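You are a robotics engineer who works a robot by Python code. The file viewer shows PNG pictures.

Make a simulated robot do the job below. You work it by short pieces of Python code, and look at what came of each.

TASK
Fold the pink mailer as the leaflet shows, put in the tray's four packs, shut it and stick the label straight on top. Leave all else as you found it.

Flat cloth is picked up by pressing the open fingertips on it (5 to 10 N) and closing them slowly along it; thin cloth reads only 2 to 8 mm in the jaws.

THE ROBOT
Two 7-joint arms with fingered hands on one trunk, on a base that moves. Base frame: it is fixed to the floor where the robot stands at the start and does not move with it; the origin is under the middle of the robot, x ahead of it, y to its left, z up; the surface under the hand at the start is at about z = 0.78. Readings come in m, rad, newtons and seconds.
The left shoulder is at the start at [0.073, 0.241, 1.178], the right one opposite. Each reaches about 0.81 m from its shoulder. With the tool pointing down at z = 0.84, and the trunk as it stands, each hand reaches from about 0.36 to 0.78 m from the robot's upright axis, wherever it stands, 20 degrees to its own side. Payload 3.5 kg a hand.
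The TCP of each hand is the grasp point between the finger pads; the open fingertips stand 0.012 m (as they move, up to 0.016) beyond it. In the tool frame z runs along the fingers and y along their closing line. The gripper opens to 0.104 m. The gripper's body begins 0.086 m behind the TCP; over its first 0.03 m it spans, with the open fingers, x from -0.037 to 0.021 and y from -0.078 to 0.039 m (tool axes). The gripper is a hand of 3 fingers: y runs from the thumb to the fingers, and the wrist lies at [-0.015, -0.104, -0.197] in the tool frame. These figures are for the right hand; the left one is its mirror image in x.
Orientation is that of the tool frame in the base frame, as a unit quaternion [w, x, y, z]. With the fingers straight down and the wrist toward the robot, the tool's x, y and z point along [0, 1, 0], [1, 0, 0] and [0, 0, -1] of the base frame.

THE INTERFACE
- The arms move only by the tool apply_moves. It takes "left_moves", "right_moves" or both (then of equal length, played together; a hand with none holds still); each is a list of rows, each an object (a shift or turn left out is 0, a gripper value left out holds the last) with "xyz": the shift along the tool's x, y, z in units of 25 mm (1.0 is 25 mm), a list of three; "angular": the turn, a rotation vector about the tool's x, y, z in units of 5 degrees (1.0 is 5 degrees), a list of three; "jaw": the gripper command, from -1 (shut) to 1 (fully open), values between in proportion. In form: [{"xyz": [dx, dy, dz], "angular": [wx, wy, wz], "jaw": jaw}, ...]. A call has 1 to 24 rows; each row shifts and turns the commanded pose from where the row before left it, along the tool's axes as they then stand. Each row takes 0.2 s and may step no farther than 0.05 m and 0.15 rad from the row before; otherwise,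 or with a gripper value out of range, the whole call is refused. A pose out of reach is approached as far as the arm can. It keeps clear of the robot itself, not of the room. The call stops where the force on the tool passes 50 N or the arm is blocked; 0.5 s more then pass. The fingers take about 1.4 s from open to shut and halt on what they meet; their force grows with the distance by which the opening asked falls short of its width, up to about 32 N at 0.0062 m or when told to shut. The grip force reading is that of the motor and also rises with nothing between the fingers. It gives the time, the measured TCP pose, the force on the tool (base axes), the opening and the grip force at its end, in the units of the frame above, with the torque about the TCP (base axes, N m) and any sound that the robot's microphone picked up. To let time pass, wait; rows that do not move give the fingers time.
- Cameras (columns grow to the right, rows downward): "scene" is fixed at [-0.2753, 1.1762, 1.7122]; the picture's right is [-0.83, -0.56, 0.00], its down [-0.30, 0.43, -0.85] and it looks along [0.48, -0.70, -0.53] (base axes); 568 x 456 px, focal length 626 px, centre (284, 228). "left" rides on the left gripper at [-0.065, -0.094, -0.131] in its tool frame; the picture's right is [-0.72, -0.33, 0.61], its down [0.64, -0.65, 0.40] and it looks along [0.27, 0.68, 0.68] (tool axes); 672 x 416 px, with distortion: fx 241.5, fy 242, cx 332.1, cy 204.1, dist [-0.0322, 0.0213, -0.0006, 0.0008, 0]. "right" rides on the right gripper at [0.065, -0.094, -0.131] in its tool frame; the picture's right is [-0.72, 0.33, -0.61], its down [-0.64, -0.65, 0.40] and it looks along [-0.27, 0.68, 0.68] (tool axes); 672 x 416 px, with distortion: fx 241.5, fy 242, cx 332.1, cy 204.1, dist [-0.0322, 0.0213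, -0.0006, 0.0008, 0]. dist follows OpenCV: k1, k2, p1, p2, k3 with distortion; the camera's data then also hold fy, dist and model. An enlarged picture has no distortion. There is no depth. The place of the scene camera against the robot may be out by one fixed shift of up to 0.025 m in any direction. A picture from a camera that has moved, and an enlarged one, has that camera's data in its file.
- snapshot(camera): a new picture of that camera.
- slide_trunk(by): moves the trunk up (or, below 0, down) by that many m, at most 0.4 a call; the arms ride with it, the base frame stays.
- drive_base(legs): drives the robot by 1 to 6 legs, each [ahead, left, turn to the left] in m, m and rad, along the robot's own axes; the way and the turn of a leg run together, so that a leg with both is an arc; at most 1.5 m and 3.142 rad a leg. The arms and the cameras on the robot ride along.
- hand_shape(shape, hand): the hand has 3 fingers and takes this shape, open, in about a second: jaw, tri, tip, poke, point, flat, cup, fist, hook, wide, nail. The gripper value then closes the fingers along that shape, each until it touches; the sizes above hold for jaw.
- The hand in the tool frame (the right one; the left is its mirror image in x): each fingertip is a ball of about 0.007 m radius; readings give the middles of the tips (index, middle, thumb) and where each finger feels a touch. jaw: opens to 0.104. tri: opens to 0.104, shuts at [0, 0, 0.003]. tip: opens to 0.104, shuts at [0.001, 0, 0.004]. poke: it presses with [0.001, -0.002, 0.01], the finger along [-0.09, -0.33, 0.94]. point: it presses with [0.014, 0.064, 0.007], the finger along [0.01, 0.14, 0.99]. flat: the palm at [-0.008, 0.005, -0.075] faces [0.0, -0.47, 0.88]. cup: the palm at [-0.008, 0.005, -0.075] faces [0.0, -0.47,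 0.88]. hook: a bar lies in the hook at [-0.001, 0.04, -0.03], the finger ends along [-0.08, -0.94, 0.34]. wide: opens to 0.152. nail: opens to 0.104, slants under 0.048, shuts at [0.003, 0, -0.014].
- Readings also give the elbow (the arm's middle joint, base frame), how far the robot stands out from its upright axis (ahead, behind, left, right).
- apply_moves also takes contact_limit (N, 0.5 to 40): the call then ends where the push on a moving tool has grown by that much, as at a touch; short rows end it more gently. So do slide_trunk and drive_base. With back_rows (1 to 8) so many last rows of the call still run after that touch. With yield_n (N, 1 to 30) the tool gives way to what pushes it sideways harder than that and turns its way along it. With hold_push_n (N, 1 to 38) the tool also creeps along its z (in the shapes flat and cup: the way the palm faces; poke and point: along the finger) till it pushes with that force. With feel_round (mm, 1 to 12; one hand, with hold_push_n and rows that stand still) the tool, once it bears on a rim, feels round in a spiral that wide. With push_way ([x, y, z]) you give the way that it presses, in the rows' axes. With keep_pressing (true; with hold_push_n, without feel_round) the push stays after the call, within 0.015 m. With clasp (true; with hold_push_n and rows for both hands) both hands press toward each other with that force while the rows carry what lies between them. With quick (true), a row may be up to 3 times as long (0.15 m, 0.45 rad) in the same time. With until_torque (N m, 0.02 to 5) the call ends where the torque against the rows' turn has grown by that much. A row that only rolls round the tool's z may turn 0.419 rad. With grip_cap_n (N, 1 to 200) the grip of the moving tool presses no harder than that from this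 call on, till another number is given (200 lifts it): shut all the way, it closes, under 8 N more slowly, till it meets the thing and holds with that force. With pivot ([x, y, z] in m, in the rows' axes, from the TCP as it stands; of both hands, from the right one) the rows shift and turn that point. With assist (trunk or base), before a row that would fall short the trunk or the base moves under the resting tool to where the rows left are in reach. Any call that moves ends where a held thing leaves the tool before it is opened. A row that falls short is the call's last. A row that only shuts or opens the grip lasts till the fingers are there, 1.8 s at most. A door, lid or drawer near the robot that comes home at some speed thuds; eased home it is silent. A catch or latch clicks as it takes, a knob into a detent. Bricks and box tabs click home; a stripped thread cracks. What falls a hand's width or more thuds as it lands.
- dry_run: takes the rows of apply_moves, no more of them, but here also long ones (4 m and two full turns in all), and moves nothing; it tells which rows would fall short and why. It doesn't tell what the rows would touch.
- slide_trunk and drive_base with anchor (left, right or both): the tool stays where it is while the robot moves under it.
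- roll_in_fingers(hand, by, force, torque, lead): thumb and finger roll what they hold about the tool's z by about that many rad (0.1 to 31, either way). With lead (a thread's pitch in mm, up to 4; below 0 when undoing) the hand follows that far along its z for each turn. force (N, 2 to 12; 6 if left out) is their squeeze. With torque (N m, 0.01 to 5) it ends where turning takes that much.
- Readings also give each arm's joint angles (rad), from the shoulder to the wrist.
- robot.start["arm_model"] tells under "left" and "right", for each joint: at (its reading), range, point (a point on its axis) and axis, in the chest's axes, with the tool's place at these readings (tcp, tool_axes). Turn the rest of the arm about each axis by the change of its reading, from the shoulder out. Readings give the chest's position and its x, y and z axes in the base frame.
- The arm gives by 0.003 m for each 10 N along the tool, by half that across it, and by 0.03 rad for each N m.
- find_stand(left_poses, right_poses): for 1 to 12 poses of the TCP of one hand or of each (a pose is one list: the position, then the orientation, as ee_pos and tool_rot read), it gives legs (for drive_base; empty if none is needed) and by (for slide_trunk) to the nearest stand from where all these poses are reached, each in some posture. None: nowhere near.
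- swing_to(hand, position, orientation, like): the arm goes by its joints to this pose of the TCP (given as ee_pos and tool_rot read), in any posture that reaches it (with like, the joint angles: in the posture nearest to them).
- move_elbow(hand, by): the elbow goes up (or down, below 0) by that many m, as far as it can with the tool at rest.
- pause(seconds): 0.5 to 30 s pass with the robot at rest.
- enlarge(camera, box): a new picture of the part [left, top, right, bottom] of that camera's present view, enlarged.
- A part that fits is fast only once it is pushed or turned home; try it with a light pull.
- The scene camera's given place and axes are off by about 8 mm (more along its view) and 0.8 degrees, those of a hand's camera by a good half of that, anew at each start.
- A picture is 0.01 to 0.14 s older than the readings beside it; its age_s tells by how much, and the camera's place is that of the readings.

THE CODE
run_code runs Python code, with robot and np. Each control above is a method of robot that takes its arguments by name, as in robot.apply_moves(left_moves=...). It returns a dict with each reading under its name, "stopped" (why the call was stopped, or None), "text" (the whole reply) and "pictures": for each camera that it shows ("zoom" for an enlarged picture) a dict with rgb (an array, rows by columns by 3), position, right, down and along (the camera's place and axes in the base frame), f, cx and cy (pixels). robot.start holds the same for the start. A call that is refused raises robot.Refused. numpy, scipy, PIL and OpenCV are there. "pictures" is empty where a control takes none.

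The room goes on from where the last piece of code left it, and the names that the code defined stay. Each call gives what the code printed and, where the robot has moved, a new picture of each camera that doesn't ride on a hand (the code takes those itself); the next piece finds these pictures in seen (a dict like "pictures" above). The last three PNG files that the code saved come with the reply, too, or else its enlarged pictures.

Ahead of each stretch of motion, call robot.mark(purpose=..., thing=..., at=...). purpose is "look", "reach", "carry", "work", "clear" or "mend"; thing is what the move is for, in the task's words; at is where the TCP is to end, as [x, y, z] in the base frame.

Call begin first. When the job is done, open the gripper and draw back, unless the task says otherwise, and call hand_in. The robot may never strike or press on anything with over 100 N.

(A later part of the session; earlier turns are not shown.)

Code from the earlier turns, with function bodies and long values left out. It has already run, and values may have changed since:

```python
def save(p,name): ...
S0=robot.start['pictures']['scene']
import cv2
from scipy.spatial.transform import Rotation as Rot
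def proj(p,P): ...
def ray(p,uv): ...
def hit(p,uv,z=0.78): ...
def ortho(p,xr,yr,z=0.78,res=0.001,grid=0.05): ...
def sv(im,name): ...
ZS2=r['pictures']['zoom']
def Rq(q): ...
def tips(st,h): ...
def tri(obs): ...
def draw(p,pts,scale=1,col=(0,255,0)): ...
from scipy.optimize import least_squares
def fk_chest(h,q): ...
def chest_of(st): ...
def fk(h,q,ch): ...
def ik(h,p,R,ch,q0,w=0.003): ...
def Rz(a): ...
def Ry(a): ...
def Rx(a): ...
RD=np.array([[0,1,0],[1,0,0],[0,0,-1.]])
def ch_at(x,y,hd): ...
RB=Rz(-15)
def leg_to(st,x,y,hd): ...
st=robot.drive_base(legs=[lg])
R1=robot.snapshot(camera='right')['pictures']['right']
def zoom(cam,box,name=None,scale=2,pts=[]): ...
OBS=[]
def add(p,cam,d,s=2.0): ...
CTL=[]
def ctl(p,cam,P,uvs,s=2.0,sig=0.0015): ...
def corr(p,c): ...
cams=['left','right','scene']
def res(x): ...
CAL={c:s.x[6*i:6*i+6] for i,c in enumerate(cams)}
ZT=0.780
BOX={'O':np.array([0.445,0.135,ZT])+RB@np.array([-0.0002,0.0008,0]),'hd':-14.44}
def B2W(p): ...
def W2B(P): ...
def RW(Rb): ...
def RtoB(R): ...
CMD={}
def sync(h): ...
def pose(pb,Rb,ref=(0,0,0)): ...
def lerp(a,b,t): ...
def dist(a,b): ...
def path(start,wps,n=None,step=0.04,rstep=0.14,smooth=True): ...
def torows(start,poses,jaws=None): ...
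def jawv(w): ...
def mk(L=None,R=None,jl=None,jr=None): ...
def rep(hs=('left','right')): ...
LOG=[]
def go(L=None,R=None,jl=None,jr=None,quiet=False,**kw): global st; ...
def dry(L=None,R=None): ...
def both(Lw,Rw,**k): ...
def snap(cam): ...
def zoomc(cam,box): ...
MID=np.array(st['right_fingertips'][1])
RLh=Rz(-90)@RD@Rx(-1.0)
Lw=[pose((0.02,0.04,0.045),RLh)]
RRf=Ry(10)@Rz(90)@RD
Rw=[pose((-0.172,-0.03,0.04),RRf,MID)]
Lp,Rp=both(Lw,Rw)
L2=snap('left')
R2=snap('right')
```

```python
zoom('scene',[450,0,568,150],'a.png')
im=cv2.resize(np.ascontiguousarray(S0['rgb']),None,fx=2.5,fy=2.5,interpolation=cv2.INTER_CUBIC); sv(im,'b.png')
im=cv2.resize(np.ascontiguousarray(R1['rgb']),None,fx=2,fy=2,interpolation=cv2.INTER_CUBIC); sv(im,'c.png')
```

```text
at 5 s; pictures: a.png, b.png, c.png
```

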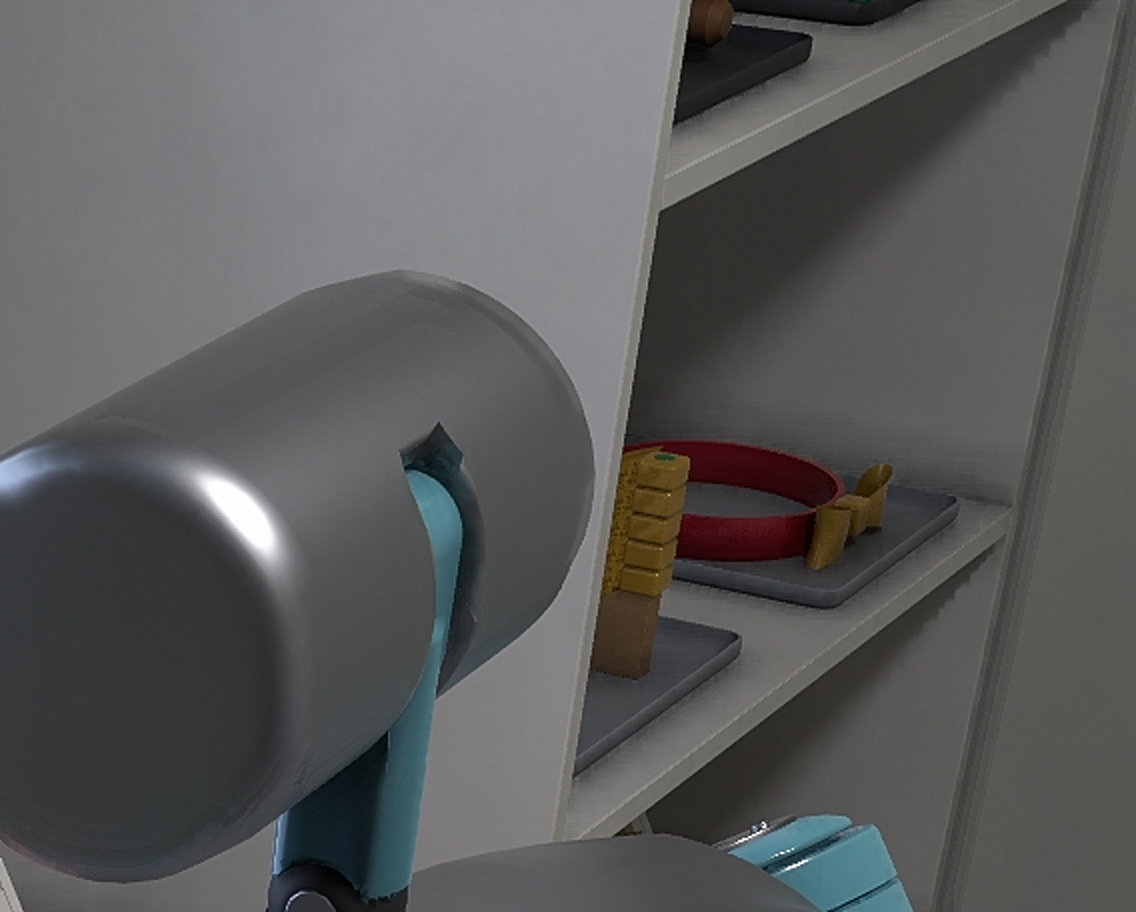

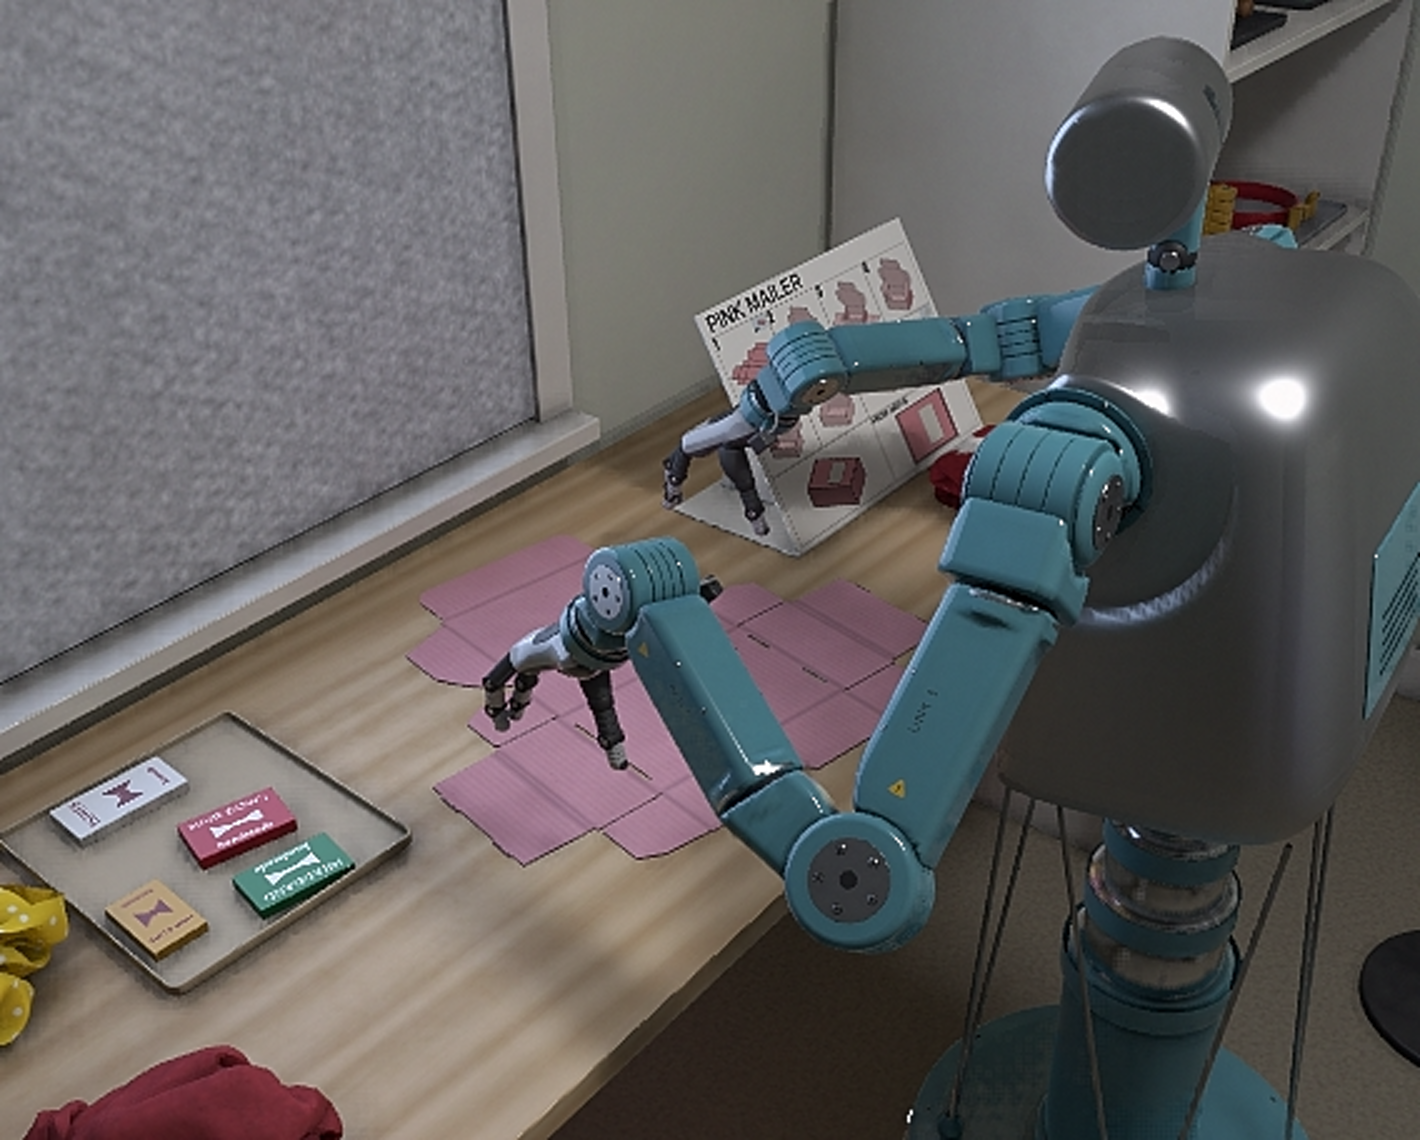

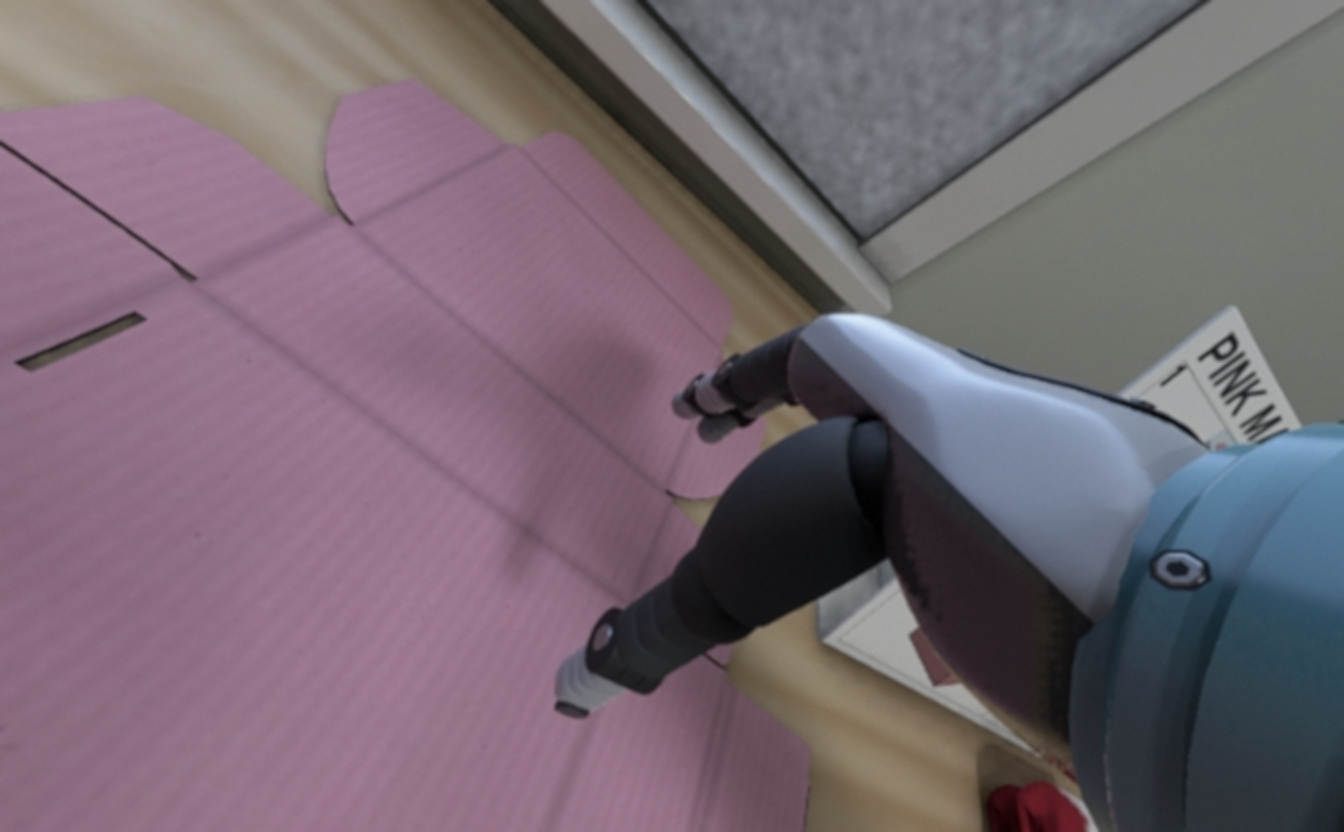

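```python
def orthoB(p,ur,vr,z=0.003,res=0.0005,grid=0.02):
    us=np.arange(ur[1],ur[0],-res); vs=np.arange(vr[1],vr[0],-res)
    U,V=np.meshgrid(us,vs,indexing='ij')
    uv=proj(p,B2W(np.stack([U,V,np.full_like(U,z)],-1)))-0.5; uv=np.nan_to_num(uv,nan=-1000).astype(np.float32)
    im=cv2.remap(np.ascontiguousarray(p['rgb']).astype(np.uint8),uv[...,0],uv[...,1],cv2.INTER_CUBIC)
    for x in np.arange(np.ceil(ur[0]/grid)*grid,ur[1],grid):
        r_=int(round((ur[1]-x)/res)); cv2.putText(im,'%.0f'%(x*1000),(2,r_+4),0,0.35,(255,255,0),1)
        for y in np.arange(np.ceil(vr[0]/grid)*grid,vr[1],grid):
            c=int(round((vr[1]-y)/res)); cv2.drawMarker(im,(c,r_),(0,255,255),0,3,1)
    for y in np.arange(np.ceil(vr[0]/grid)*grid,vr[1],grid):
        c=int(round((vr[1]-y)/res)); cv2.putText(im,'%.0f'%(y*1000),(c-12,12),0,0.35,(255,255,0),1)
    return im
ZL2=zoomc('left',[330,0,672,350]); sv(draw(ZL2,tips(st,'right'),2),'a.png')
ZR3=zoomc('right',[270,130,470,416]); sv(draw(ZR3,tips(st,'right'),2),'c.png')
sv(np.vstack([orthoB(ZL2,(-0.18,0.0),(-0.29,0.2)),orthoB(ZR3,(-0.18,0.0),(-0.29,0.2))]),'b.png')
```

```text
at 5 s; pictures: a.png, c.png, b.png
```

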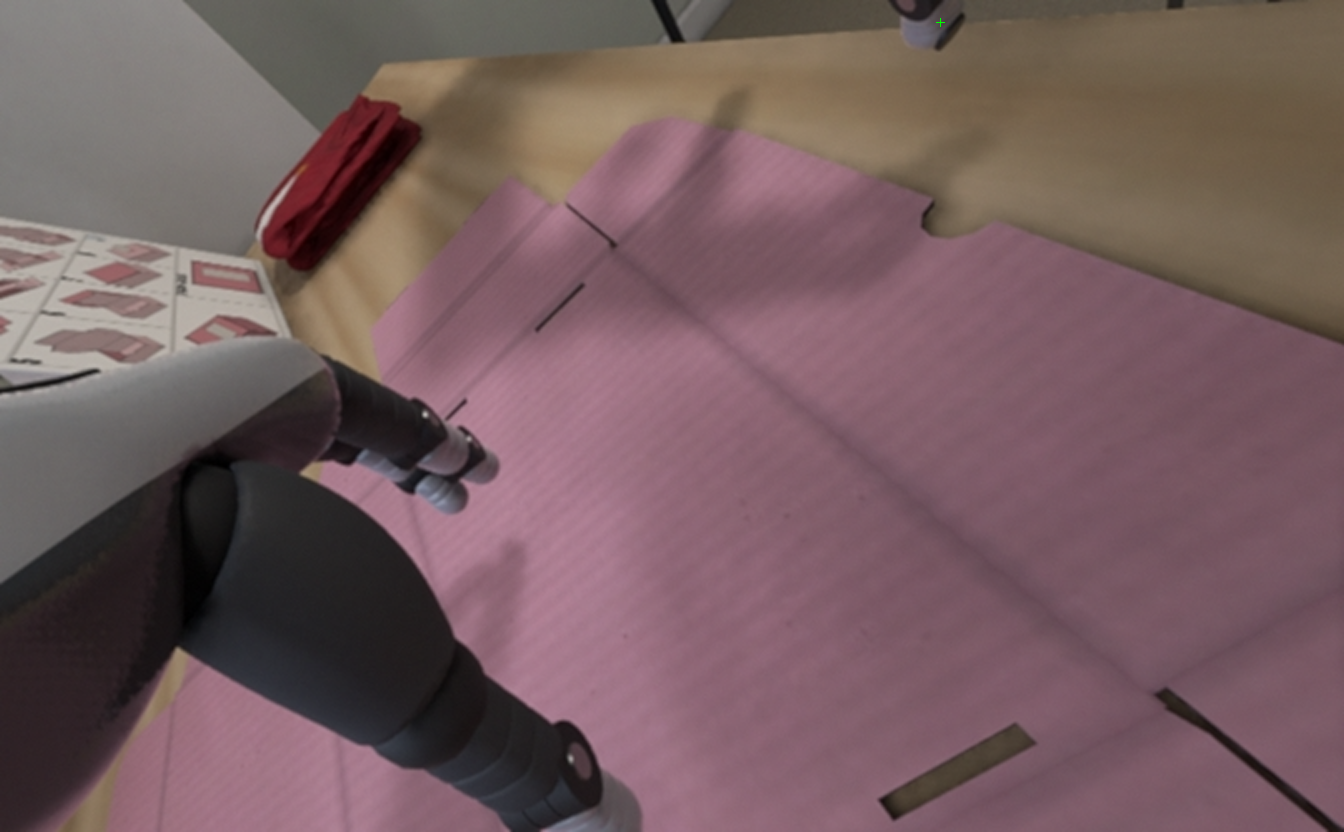

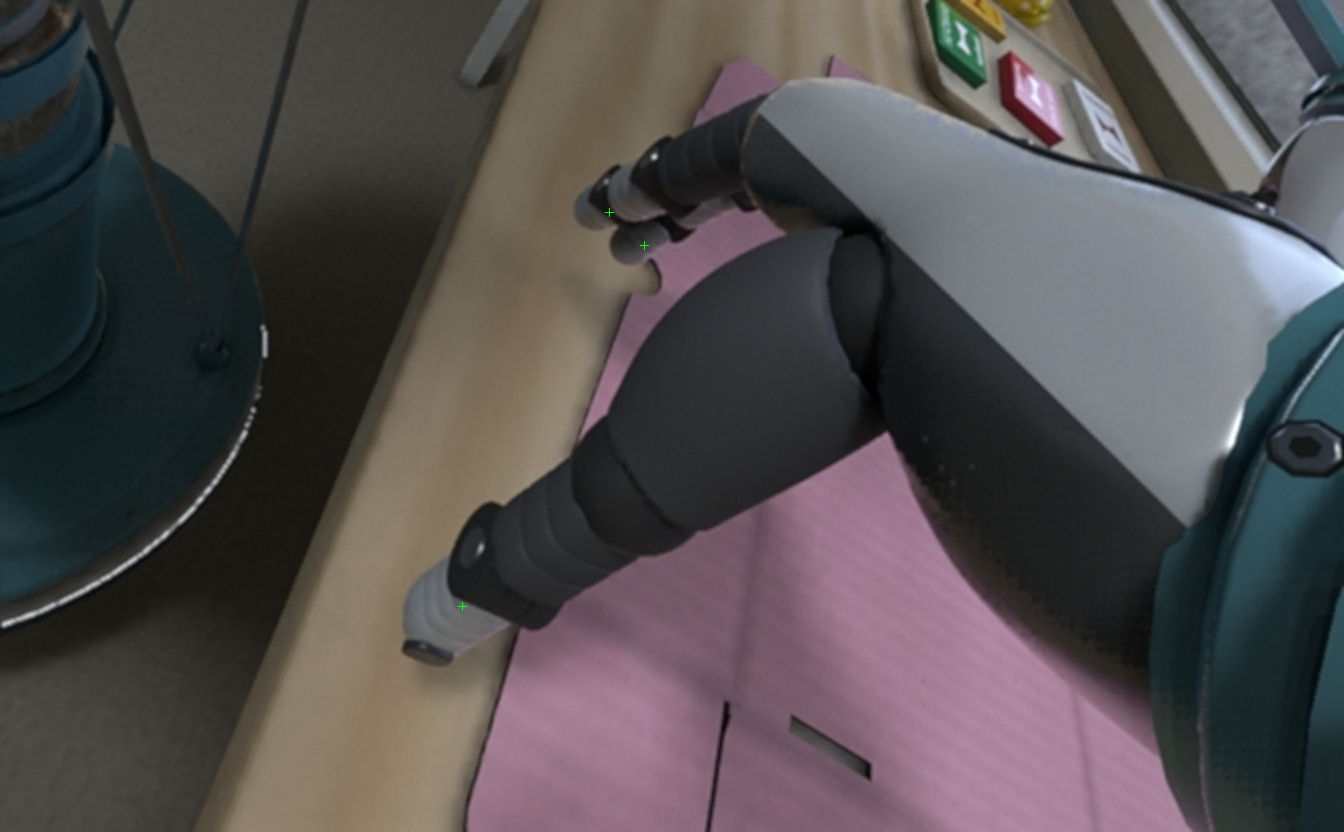

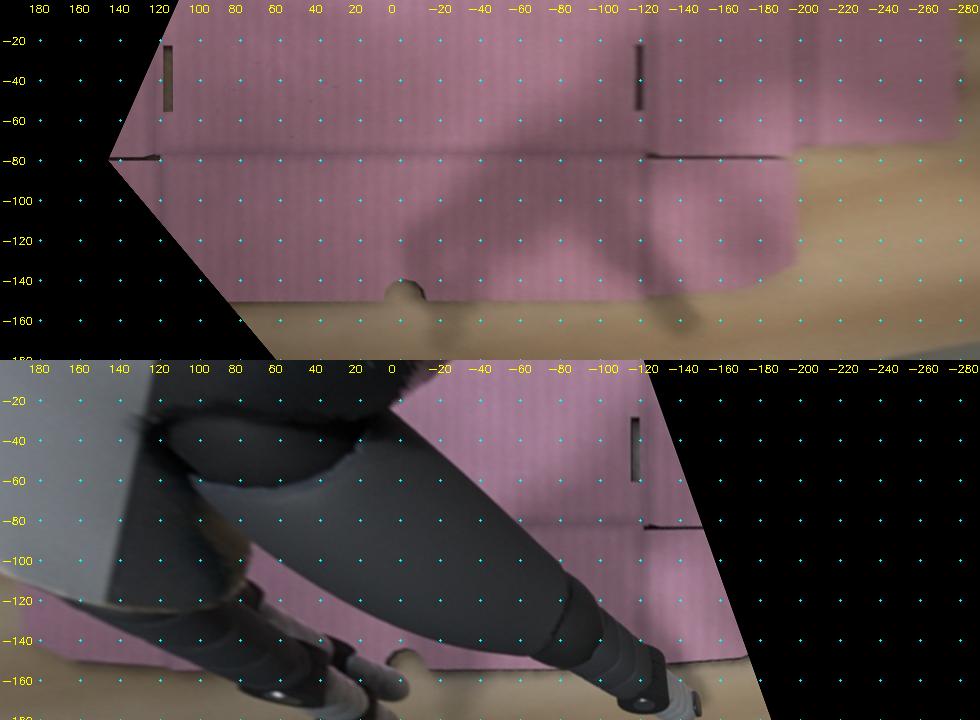

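```python
def uncorr(p,c):
    B=np.array([p['right'],p['down'],p['along']],float).T; A=B@Rot.from_rotvec(c[3:]).as_matrix().T
    q=dict(p); q['position']=np.asarray(p['position'])-A@c[:3]; q['right'],q['down'],q['along']=A.T; return q
ZL2r=uncorr(ZL2,CAL['left']); ZR3r=uncorr(ZR3,CAL['right'])
add(ZL2r,'left',dict(Bfi=(877,800),Bni=(1018,723),Bno=(1037,742),Bfo=(893,821),fslit=(1167,688),Dni=(585,286),Dno=(582,283),Dfi=(539,332),fslitR=(616,246),notchR=(933,200),inR_far=(372,328)))
add(ZR3r,'right',dict(Dni=(792,714),Dfi=(872,763),Dfo=(871,781),Dno=(790,731),fslitR=(725,701),in_near=(833,55),notchR=(631,294)))
add(ZS2,'scene',dict(Dfi=(231,261),Dfo=(239,257),Dno=(288,288),Dni=(281,292),fslitR=(329,309),inR_far=(324,54)),1.0)
ctl(ZR3r,'right',tips(st,'right'),[(596,208),(632,242),(436,612)],sig=0.001)
ctl(ZL2r,'left',tips(st,'left'),[(481,467),(449,495),None],sig=0.001)
ctl(ZL2r,'left',tips(st,'right'),[None,None,(925,25)],sig=0.0015)
names=sorted({o[2] for o in OBS})
X0=np.array([tri([(o[0],o[3]) for o in OBS if o[2]==n])[0] for n in names])
basepts=[n for n in names if n[0] in 'ABCD']
s=least_squares(res,np.r_[np.zeros(18),X0.ravel()],loss='soft_l1',x_scale=0.001)
CAL={c:s.x[6*i:6*i+6] for i,c in enumerate(cams)}; PT=dict(zip(names,s.x[18:].reshape(-1,3)))
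print(CAL, np.sqrt(np.mean(s.fun**2)))
for n in names: print(n,np.round(W2B(PT[n])*1000,1))
print(np.round(s.fun[2*len(OBS):2*len(OBS)+2*len(CTL)],1))
```

```text
{'left': array([ 0.0041, -0.0004,  0.0056,  0.0031, -0.0016, -0.0053]), 'right': array([-0.0018, -0.0055, -0.0072, -0.0001,  0.0079, -0.0153]), 'scene': array([ 0.0049,  0.0001, -0.0142,  0.0072, -0.0009,  0.0145])} 4.338930854613022
Afi [ 58.9 113.    3.7]
Afo [ 59.  117.3   3.6]
Ani [ 26.4 113.2   3.9]
Ano [ 26.2 117.4   3.9]
Bfi [-24.6 113.1   3.6]
Bfo [-24.5 117.6   3.8]
Bni [-57.1 113.2   3.8]
Bno [-57.3 117.4   3.7]
Cfi [  58.6 -116.5    3.9]
Cfo [  58.6 -121.     3.8]
Cni [  25.8 -116.3    3.7]
Cno [  25.8 -120.8    3.7]
Dfi [ -24.9 -115.9    3.9]
Dfo [ -25.1 -120.6    3.9]
Dni [ -57.  -115.8    3.7]
Dno [ -57.  -120.2    3.7]
bear2 [134.9 192.7   2.3]
bearR2 [ 134.7 -197.9    2.8]
bearR_b [  86.7 -197.8    2.9]
bear_b [ 87.2 192.8   2.4]
br_near [-75.2 195.7   2.6]
bslit [ 82.9 119.1   2.8]
bslitR [  82.5 -122.7    3.6]
bwL [154.  119.2   1.4]
dustL0 [156.3 110.7   2.5]
dustL1 [278.2 174.    2.1]
dustL2 [220.1 173.7   2.8]
dustR0 [ 155.1 -115.     3.4]
fear1 [-81.1 189.2   2.9]
fear1b [-85.2 193.    2.4]
fear2 [-132.7  193.     3.1]
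fear3 [-145.3  168.5    3. ]
fslit [-80.8 119.4   3.7]
fslitR [ -80.7 -122.3    3.2]
inR_far [  73.7 -277.7    2.8]
in_far [ 73.9 272.1   2.7]
in_near [-72.  271.7   2.7]
lidL [309.3 110.1   1. ]
lidR [ 308.9 -115.6    1.6]
notchR [-151.2  -13.6    2.7]
ow_far [ 81.4 195.4   2. ]
ow_near [-79.4 195.3   2.9]
tuckL0 [310.4 105.2   2.3]
[ -1.8   0.8  -0.9   0.8  -0.4  -0.2  -0.3   0.   -1.4  -0.2  -1.2  -0.2   0.3   1.8  -0.6   1.4  -0.3   0.8  -1.3   0.6  -0.6   0.4  -1.    0.   -1.5  -0.1
   1.7   0.7   1.4   0.2   4.4  -2.6   0.4   1.1   1.6   1.9 -76.9 -20.9]
at 5 s; pictures: none, as the robot has not moved
```

```python
CTL.pop()
print(proj(ZL2,tips(st,'right'))*2)
ctl(ZL2r,'left',tips(st,'right'),[None,(925,25),None],sig=0.0015)
s=least_squares(res,s.x,loss='soft_l1',x_scale=0.001)
CAL={c:s.x[6*i:6*i+6] for i,c in enumerate(cams)}; PT=dict(zip(names,s.x[18:].reshape(-1,3)))
print(CAL, np.sqrt(np.mean(s.fun**2)))
print(np.round(s.fun[2*len(OBS):2*len(OBS)+2*len(CTL)],1))
Lm=np.mean([PT[n] for n in names if n[0] in 'AB'],0); Rm=np.mean([PT[n] for n in names if n[0] in 'CD'],0)
c=(Lm+Rm)/2; d=Lm-Rm; print(c,np.degrees(np.arctan2(-d[0],d[1])),np.linalg.norm(d))
BOX['O']=np.array([c[0],c[1],ZT]); BOX['hd']=float(np.degrees(np.arctan2(-d[0],d[1])))
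for n in names: print(n,np.round(W2B(PT[n])*1000,1))
rep()
```

```text
[[988.5889 -42.5587]
 [940.012   22.0008]
 [730.0424 -32.1188]]
{'left': array([ 0.0043, -0.0003,  0.0057,  0.0029, -0.0019, -0.005 ]), 'right': array([-0.002 , -0.0054, -0.0071, -0.0002,  0.0079, -0.0154]), 'scene': array([ 0.0048,  0.0003, -0.0141,  0.0072, -0.0009,  0.0143])} 0.7824189458644074
[-1.9  0.6 -0.9  0.7 -0.4 -0.4 -0.4 -0.2 -1.4 -0.4 -1.2 -0.4  0.3  1.6 -0.6  1.3 -0.3  0.6 -1.5  0.6 -0.8  0.4 -0.9 -0.1 -1.4 -0.2  1.9  0.6  1.6  0.1  4.6
 -2.7  0.2  1.   1.4  1.8  3.3 -0.3]
[0.4453 0.1341 0.7834] -14.503936770465701 0.23366046684357286
Afi [ 58.  114.7   3.4]
Afo [ 58.1 118.9   3.3]
Ani [ 25.5 114.8   3.5]
Ano [ 25.4 119.    3.5]
Bfi [-25.4 114.6   3.3]
Bfo [-25.4 119.1   3.4]
Bni [-58.  114.7   3.5]
Bno [-58.1 118.9   3.4]
Cfi [  58.  -114.9    3.6]
Cfo [  58.  -119.4    3.5]
Cni [  25.1 -114.7    3.4]
Cno [  25.1 -119.2    3.4]
Dfi [ -25.5 -114.4    3.6]
Dfo [ -25.7 -119.1    3.6]
Dni [ -57.6 -114.3    3.4]
Dno [ -57.6 -118.7    3.4]
bear2 [133.9 194.4   2. ]
bearR2 [ 134.2 -196.2    2.5]
bearR_b [  86.1 -196.1    2.6]
bear_b [ 86.3 194.4   2.1]
br_near [-76.2 197.2   2.3]
bslit [ 82.  120.7   2.5]
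bslitR [  81.9 -121.     3.3]
bwL [153.1 121.    1. ]
dustL0 [155.4 112.4   2.1]
dustL1 [277.3 175.9   1.8]
dustL2 [219.2 175.6   2.4]
dustR0 [ 154.5 -113.3    3.1]
fear1 [-82.1 190.6   2.6]
fear1b [-86.1 194.5   2. ]
fear2 [-133.7  194.4    2.8]
fear3 [-146.2  169.9    2.7]
fslit [-81.7 120.9   3.4]
fslitR [ -81.3 -120.9    2.8]
inR_far [  73.3 -276.1    2.5]
in_far [ 72.9 273.7   2.3]
in_near [-73.  273.2   2.3]
lidL [308.5 112.    0.7]
lidR [ 308.3 -113.7    1.2]
notchR [-151.9  -12.2    2.4]
ow_far [ 80.5 197.    1.7]
ow_near [-80.4 196.7   2.6]
tuckL0 [309.6 107.1   2. ]
t 5.0 stopped: None
left tcp [0.0197 0.0415 0.0455] err [ 0.5 -0.1  0.5] 0.15 F [ 0.6  0.2 -0.2] w 0.1037 gf 0.1 elb [-0.2   0.3   0.19]
   tips [[14.5, -16.8, 43.3], [30.8, -16.8, 42.0], [19.6, 101.1, 42.9]]
right tcp [-0.1829 -0.0866  0.0476] err [0.1 1.1 1.6] 0.14 F [0.2 0.3 0.3] w 0.1038 gf 0.1 elb [-0.24 -0.45  0.27]
   tips [[-188.8, -28.7, 45.6], [-172.6, -27.5, 41.7], [-183.1, -145.1, 45.9]]
   >> left joints allow a turn about the tool's z of: [1.047, -2.269]
   >> right joints allow a turn about the tool's z of: [1.745, -3.142]
at 5 s; pictures: none, as the robot has not moved
```

```python
Lp,Rp=both([pose((0.02,0.04,0.0155),RLh)],[pose((-0.164,-0.03,0.010),RRf,MID)],step=0.012)
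robot.mark(purpose='reach',thing='pink mailer, base and front wall',at=Rp[-1][0].tolist())
go(Lp,Rp)
robot.mark(purpose='work',thing='pink mailer, hold the base down',at=pose((0.02,0.04,0.012),RLh)[0].tolist())
go(L=[CMD['left']]*6,hold_push_n=8,keep_pressing=True)
print(st['text'])
```

```text
t 6.1 stopped: None
left tcp [0.021  0.0391 0.0149] err [ 1.  -0.9 -0.6] 0.2 F [-0.1  0.1  0.3] w 0.1037 gf 0.0 elb [-0.2   0.29  0.19]
   tips [[15.8, -19.3, 12.7], [32.1, -19.3, 11.4], [20.7, 98.6, 12.3]]
right tcp [-0.1739 -0.0876  0.0176] err [0.5 1.5 1.6] 0.23 F [0.4 0.4 0.2] w 0.1038 gf 0.1 elb [-0.24 -0.44  0.26]
   tips [[-179.8, -29.7, 15.6], [-163.6, -28.5, 11.7], [-174.0, -146.1, 15.9]]
   >> left joints allow a turn about the tool's z of: [0.873, -2.094]
   >> right joints allow a turn about the tool's z of: [1.745, -3.142]
t 7.4 stopped: None
left tcp [0.022  0.0382 0.0133] err [ 2.  -1.8 -2.2] 0.82 F [-1.7  1.5  8.3] w 0.103 gf 0.0 elb [-0.21  0.29  0.19]
   tips [[16.9, -20.2, 11.9], [32.9, -19.6, 10.9], [21.9, 98.4, 10.6]]
   >> left_mean force: [-0.33, 1.55, 5.52]
   >> left_still pressing with: 8
   >> left_touch: [-, [0.0084, 0.0607, 0.0113], [-0.0003, -0.0599, 0.0085]]
   >> right_mean force: [0.16, -0.1, -0.15]
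   >> left joints allow a turn about the tool's z of: [0.873, -2.094]
time: 7.4
left_ee_pos: [0.4762, 0.1656, 0.7933]
left_tool_rot: [0.015, 0.992, -0.125, 0.002]
left_ft_force: [-1.3, 1.9, 8.3]
left_mean force: [-0.33, 1.55, 5.52]
left_still pressing with: 8
left_moment: [-0.22, 0.03, -0.04]
left_gripper_width: 0.103
left_finger_force: 0.0
left_shape: jaw
left_fingertips: [[-0.0053, 0.0583, 0.0031], [0.0107, 0.0577, 0.0042], [0.0, -0.0602, 0.0009]]
left_touch: [-, [0.0084, 0.0607, 0.0113], [-0.0003, -0.0599, 0.0085]]
left_joint angles: [0.857, 0.225, -0.716, 1.285, 1.15, -1.337, -0.993]
left_elbow: [0.3189, 0.4673, 0.9667]
right_ee_pos: [0.2545, 0.0929, 0.7977]
right_tool_rot: [-0.088, 0.126, 0.988, 0.012]
right_ft_force: [0.3, 0.2, 0.3]
right_mean force: [0.16, -0.1, -0.15]
right_moment: [-0.02, -0.01, -0.01]
right_gripper_width: 0.1038
right_finger_force: 0.0
right_shape: jaw
right_fingertips: [[0.0053, 0.0579, 0.0031], [-0.0113, 0.0591, 0.0041], [-0.0001, -0.0585, 0.0016]]
right_joint angles: [1.037, 0.829, -1.44, 2.037, 1.442, -0.911, -0.482]
right_elbow: [0.0988, -0.2339, 1.0408]
left joints allow a turn about the tool's z of: [0.873, -2.094]
trunk travel left (down, up): [-0.275, 0.479]
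robot x, y, heading: [-0.0301, 0.2599, -0.261]
stands out: [0.573, 0.24, 0.365, 0.508]
chest position: [0.023, 0.2488, 1.1825]
chest axes: [[0.9557, -0.255, -0.1469], [0.2578, 0.9662, -0.0002], [0.142, -0.0377, 0.9892]]
at 7 s; pictures: scene
```

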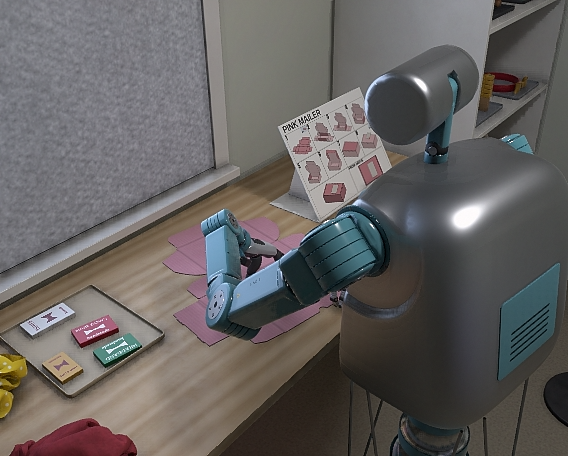

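```python
def sh(h,d,base=None):
    b=base or CMD[h]; return (b[0]+RW(np.asarray(d,float)),b[1])
def line(h,d,n): return [sh(h,np.asarray(d,float)*(i+1)/n) for i in range(n)]
robot.mark(purpose='reach',thing='front wall edge',at=pose((-0.158,-0.03,0.007),RRf,MID)[0].tolist())
go(R=line('right',(0,0,-0.006),6),contact_limit=1.0)
```

```text
t 9.1 stopped: stopped in row 6 (right hand): the force on the tool changed by as much as was asked; the commanded pose now lies on the row's line, as far along as the tool got
right tcp [-0.1749 -0.0884  0.0137] err [-0.5  0.7  3.7] 0.21 F [-0.3  0.7  0.9] w 0.1039 gf 0.0 elb [-0.25 -0.44  0.26]
   tips [[-180.7, -30.5, 11.7], [-164.5, -29.3, 7.8], [-175.2, -146.9, 12.0]]
   >> left_still pressing with: 8
   >> left_touch: [-, [0.0082, 0.0634, 0.0114], [0.0, -0.0597, 0.0082]]
   >> right_touch: [-, [-0.0156, 0.0621, 0.012], -]
   >> right joints allow a turn about the tool's z of: [1.745, -3.142]
   >> stopped in row 6 (right hand): the force on the tool changed by as much as was asked; the commanded pose now lies on the row's line, as far along as the tool got
at 9 s; pictures: scene
```

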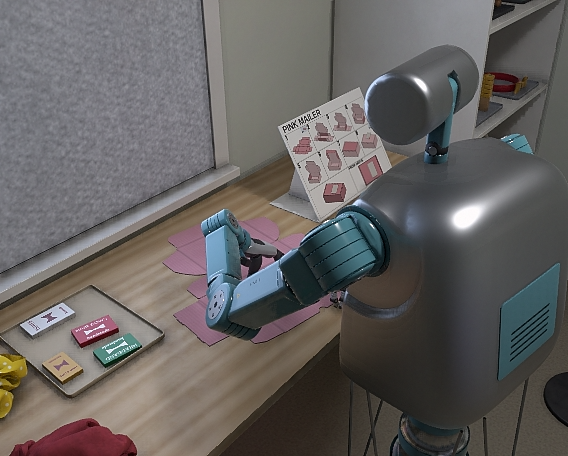

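```python
go(R=line('right',(0.011,0,0.0001),8),contact_limit=3.5)
Z=zoomc('left',[400,0,580,120]); sv(draw(Z,tips(st,'right'),2),'a.png')
```

```text
t 11.2 stopped: None
right tcp [-0.1632 -0.089   0.0134] err [ 0.7 -0.7 -0.4] 0.11 F [-2.4  0.1  0.6] w 0.1038 gf 0.2 elb [-0.24 -0.44  0.26]
   tips [[-169.0, -31.1, 11.4], [-154.0, -30.0, 7.6], [-163.3, -147.5, 11.7]]
   >> left_still pressing with: 8
   >> left_touch: [-, [0.008, 0.0626, 0.0122], [0.0, -0.0614, 0.0066]]
   >> right_touch: [-, [-0.0141, 0.0621, 0.0091], -]
   >> right joints allow a turn about the tool's z of: [1.92, -2.967]
at 11 s; pictures: scene, a.png
```

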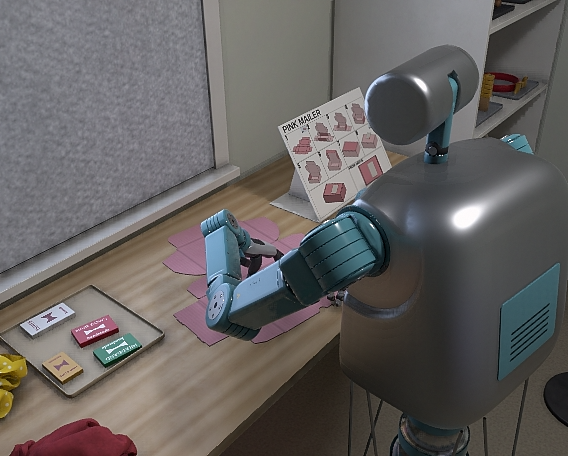

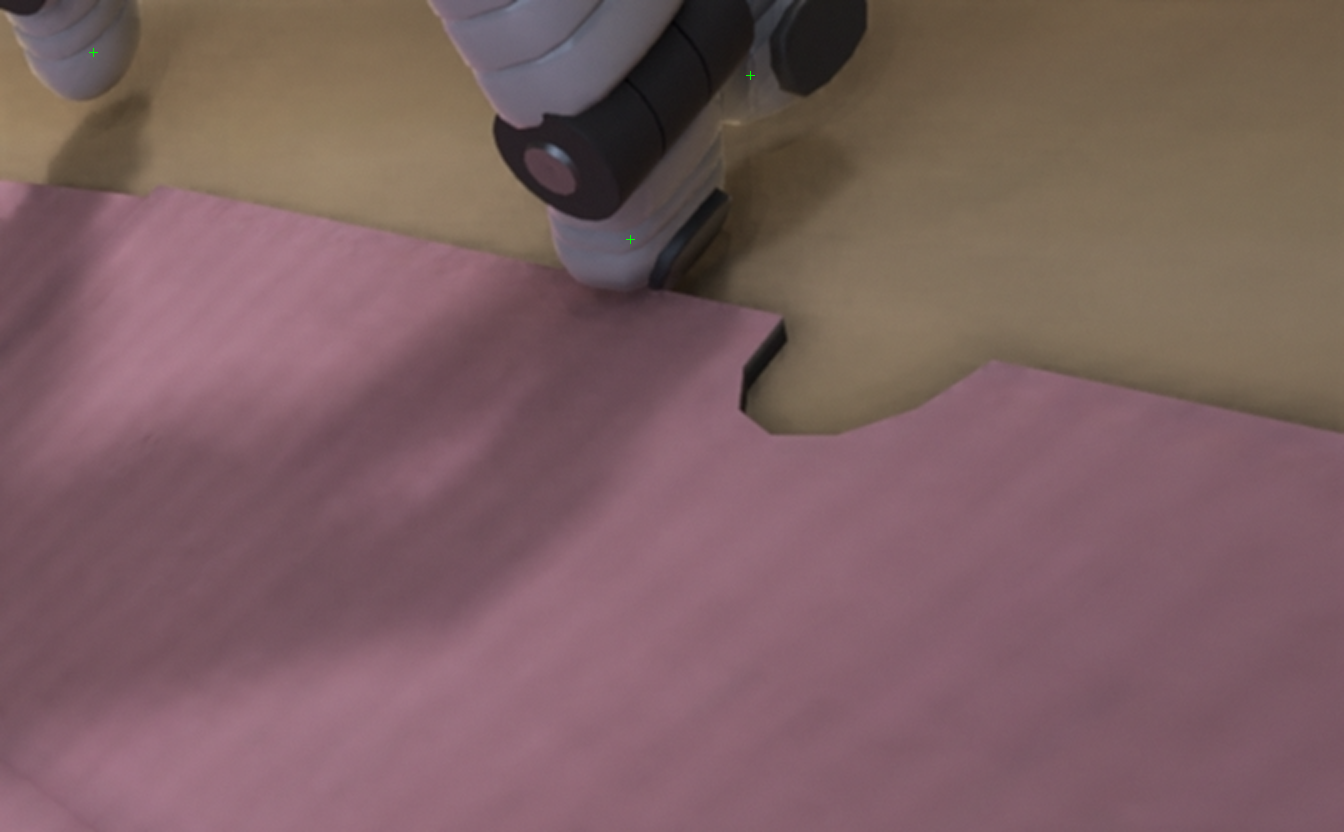

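```python
print(W2B(hit(Z,(783/2,316/2),0.783)),W2B(hit(Z,(992/2,361/2),0.783)))
def refpos(h,ref): return W2B(CMD[h][0]+CMD[h][1]@np.asarray(ref))
c0=refpos('right',MID); print(c0)
def d2(a): a=np.radians(a); return np.array([-np.cos(a),0,np.sin(a)])
def fw(th,rho,extra=0.0):
    p=c0+0.072*(d2(th)-d2(0))+0.007*(d2(35-rho)-d2(35))-extra*d2(th)
    return pose(p,Ry(10-rho)@Rz(90)@RD,MID)
robot.mark(purpose='work',thing='front wall',at=fw(20,15)[0].tolist())
P=[fw(t,r_,e) for t,r_,e in((1,1,.0004),(3,3,.0005),(6,6,.0005),(10,9,.0005),(15,12,.0005),(20,15,.0005))]
go(R=P)
Z=zoomc('left',[380,0,600,140]); sv(draw(Z,tips(st,'right'),2),'a.png')
```

```text
[-0.1532 -0.0108  0.003 ] [-0.1531  0.0115  0.003 ]
[-0.1535 -0.0293  0.0079]
t 13.0 stopped: None
right tcp [-0.1598 -0.0873  0.0342] err [1.3 1.  0.4] 0.34 F [ 0.1 -0.2  0.2] w 0.1041 gf 0.1 elb [-0.26 -0.45  0.26]
   tips [[-164.6, -29.4, 30.8], [-148.4, -28.4, 31.6], [-159.8, -145.8, 32.4]]
   >> left_still pressing with: 8
   >> left_touch: [-, [0.0083, 0.0627, 0.0115], [0.0003, -0.0594, 0.008]]
   >> right joints allow a turn about the tool's z of: [1.571, -3.84]
at 14 s; pictures: scene, a.png
```

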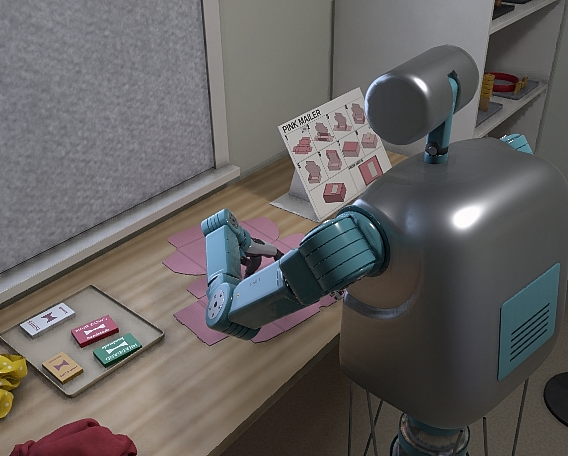

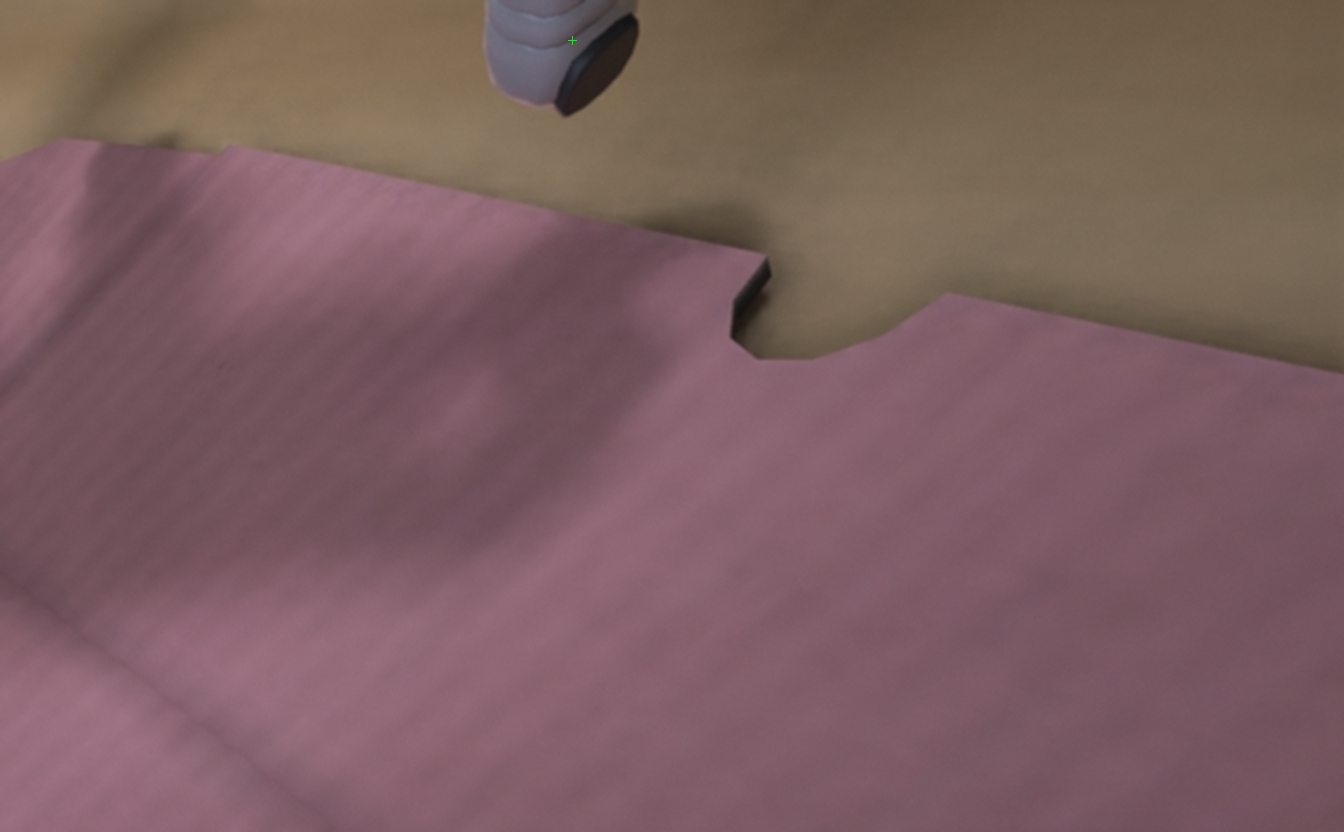

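```python
def hitv(p,uv,v):
    o,d=ray(p,uv); o=W2B(o); d=RtoB(d); return o+d*(v-o[1])/d[1]
def hitu(p,uv,u):
    o,d=ray(p,uv); o=W2B(o); d=RtoB(d); return o+d*(u-o[0])/d[0]
def hitz(p,uv,z=0.003): return W2B(hit(p,uv,ZT+z))
print(hitz(Z,(766/2,255/2)),hitz(Z,(949/2,293/2)))
print(hitv(Z,(766/2,255/2),-0.0108),hitv(Z,(949/2,293/2),0.0115))
Z2=zoomc('left',[330,0,672,350]); sv(orthoB(Z2,(-0.18,0.0),(-0.29,0.2)),'b.png')
Z3=zoomc('right',[270,130,470,416]); sv(draw(Z3,tips(st,'right'),2),'c.png')
```

```text
[-0.1533 -0.0138  0.003 ] [-0.1534  0.0089  0.003 ]
[-0.1511 -0.0108  0.0057] [-0.1512  0.0115  0.0057]
at 17 s; pictures: b.png, c.png
```

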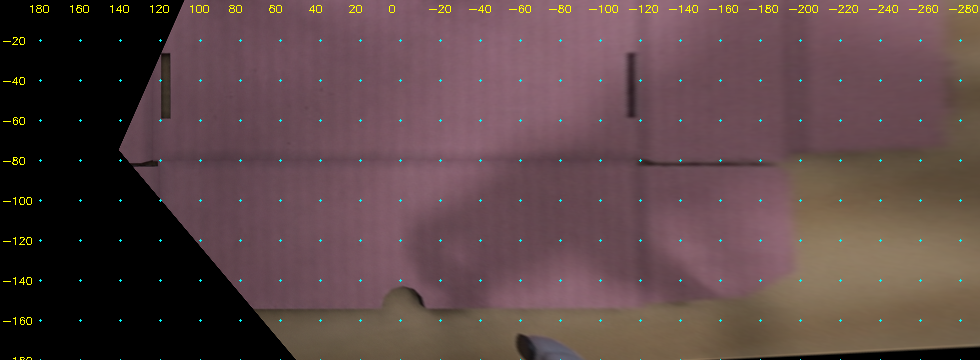

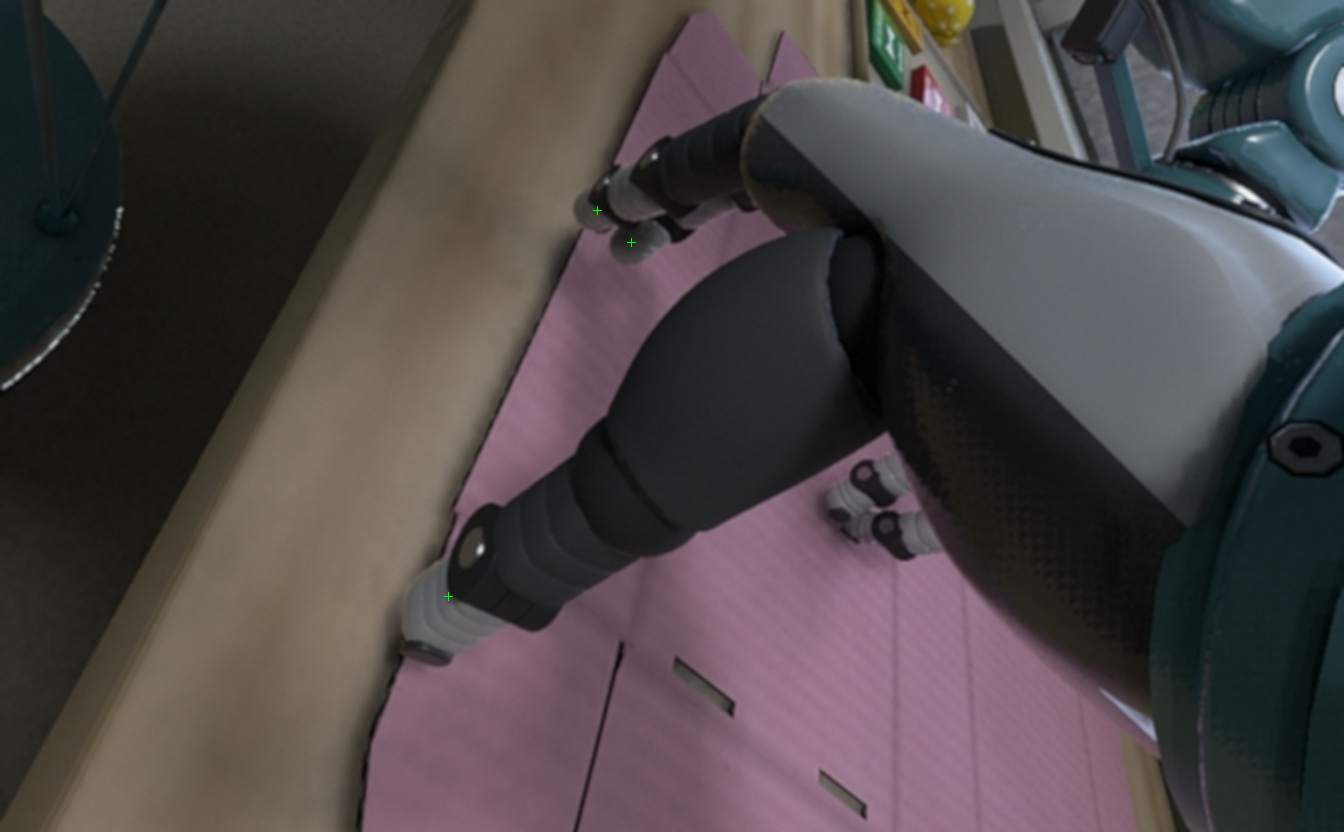

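```python
Z=zoomc('right',[425,280,505,345]); sv(draw(Z,tips(st,'left'),2),'a.png')
Z=zoomc('right',[255,300,345,375]); sv(draw(Z,tips(st,'right'),2),'b.png')
Z=zoomc('left',[440,0,540,62]); sv(draw(Z,tips(st,'right'),2),'c.png')
```

```text
at 22 s; pictures: a.png, b.png, c.png
```

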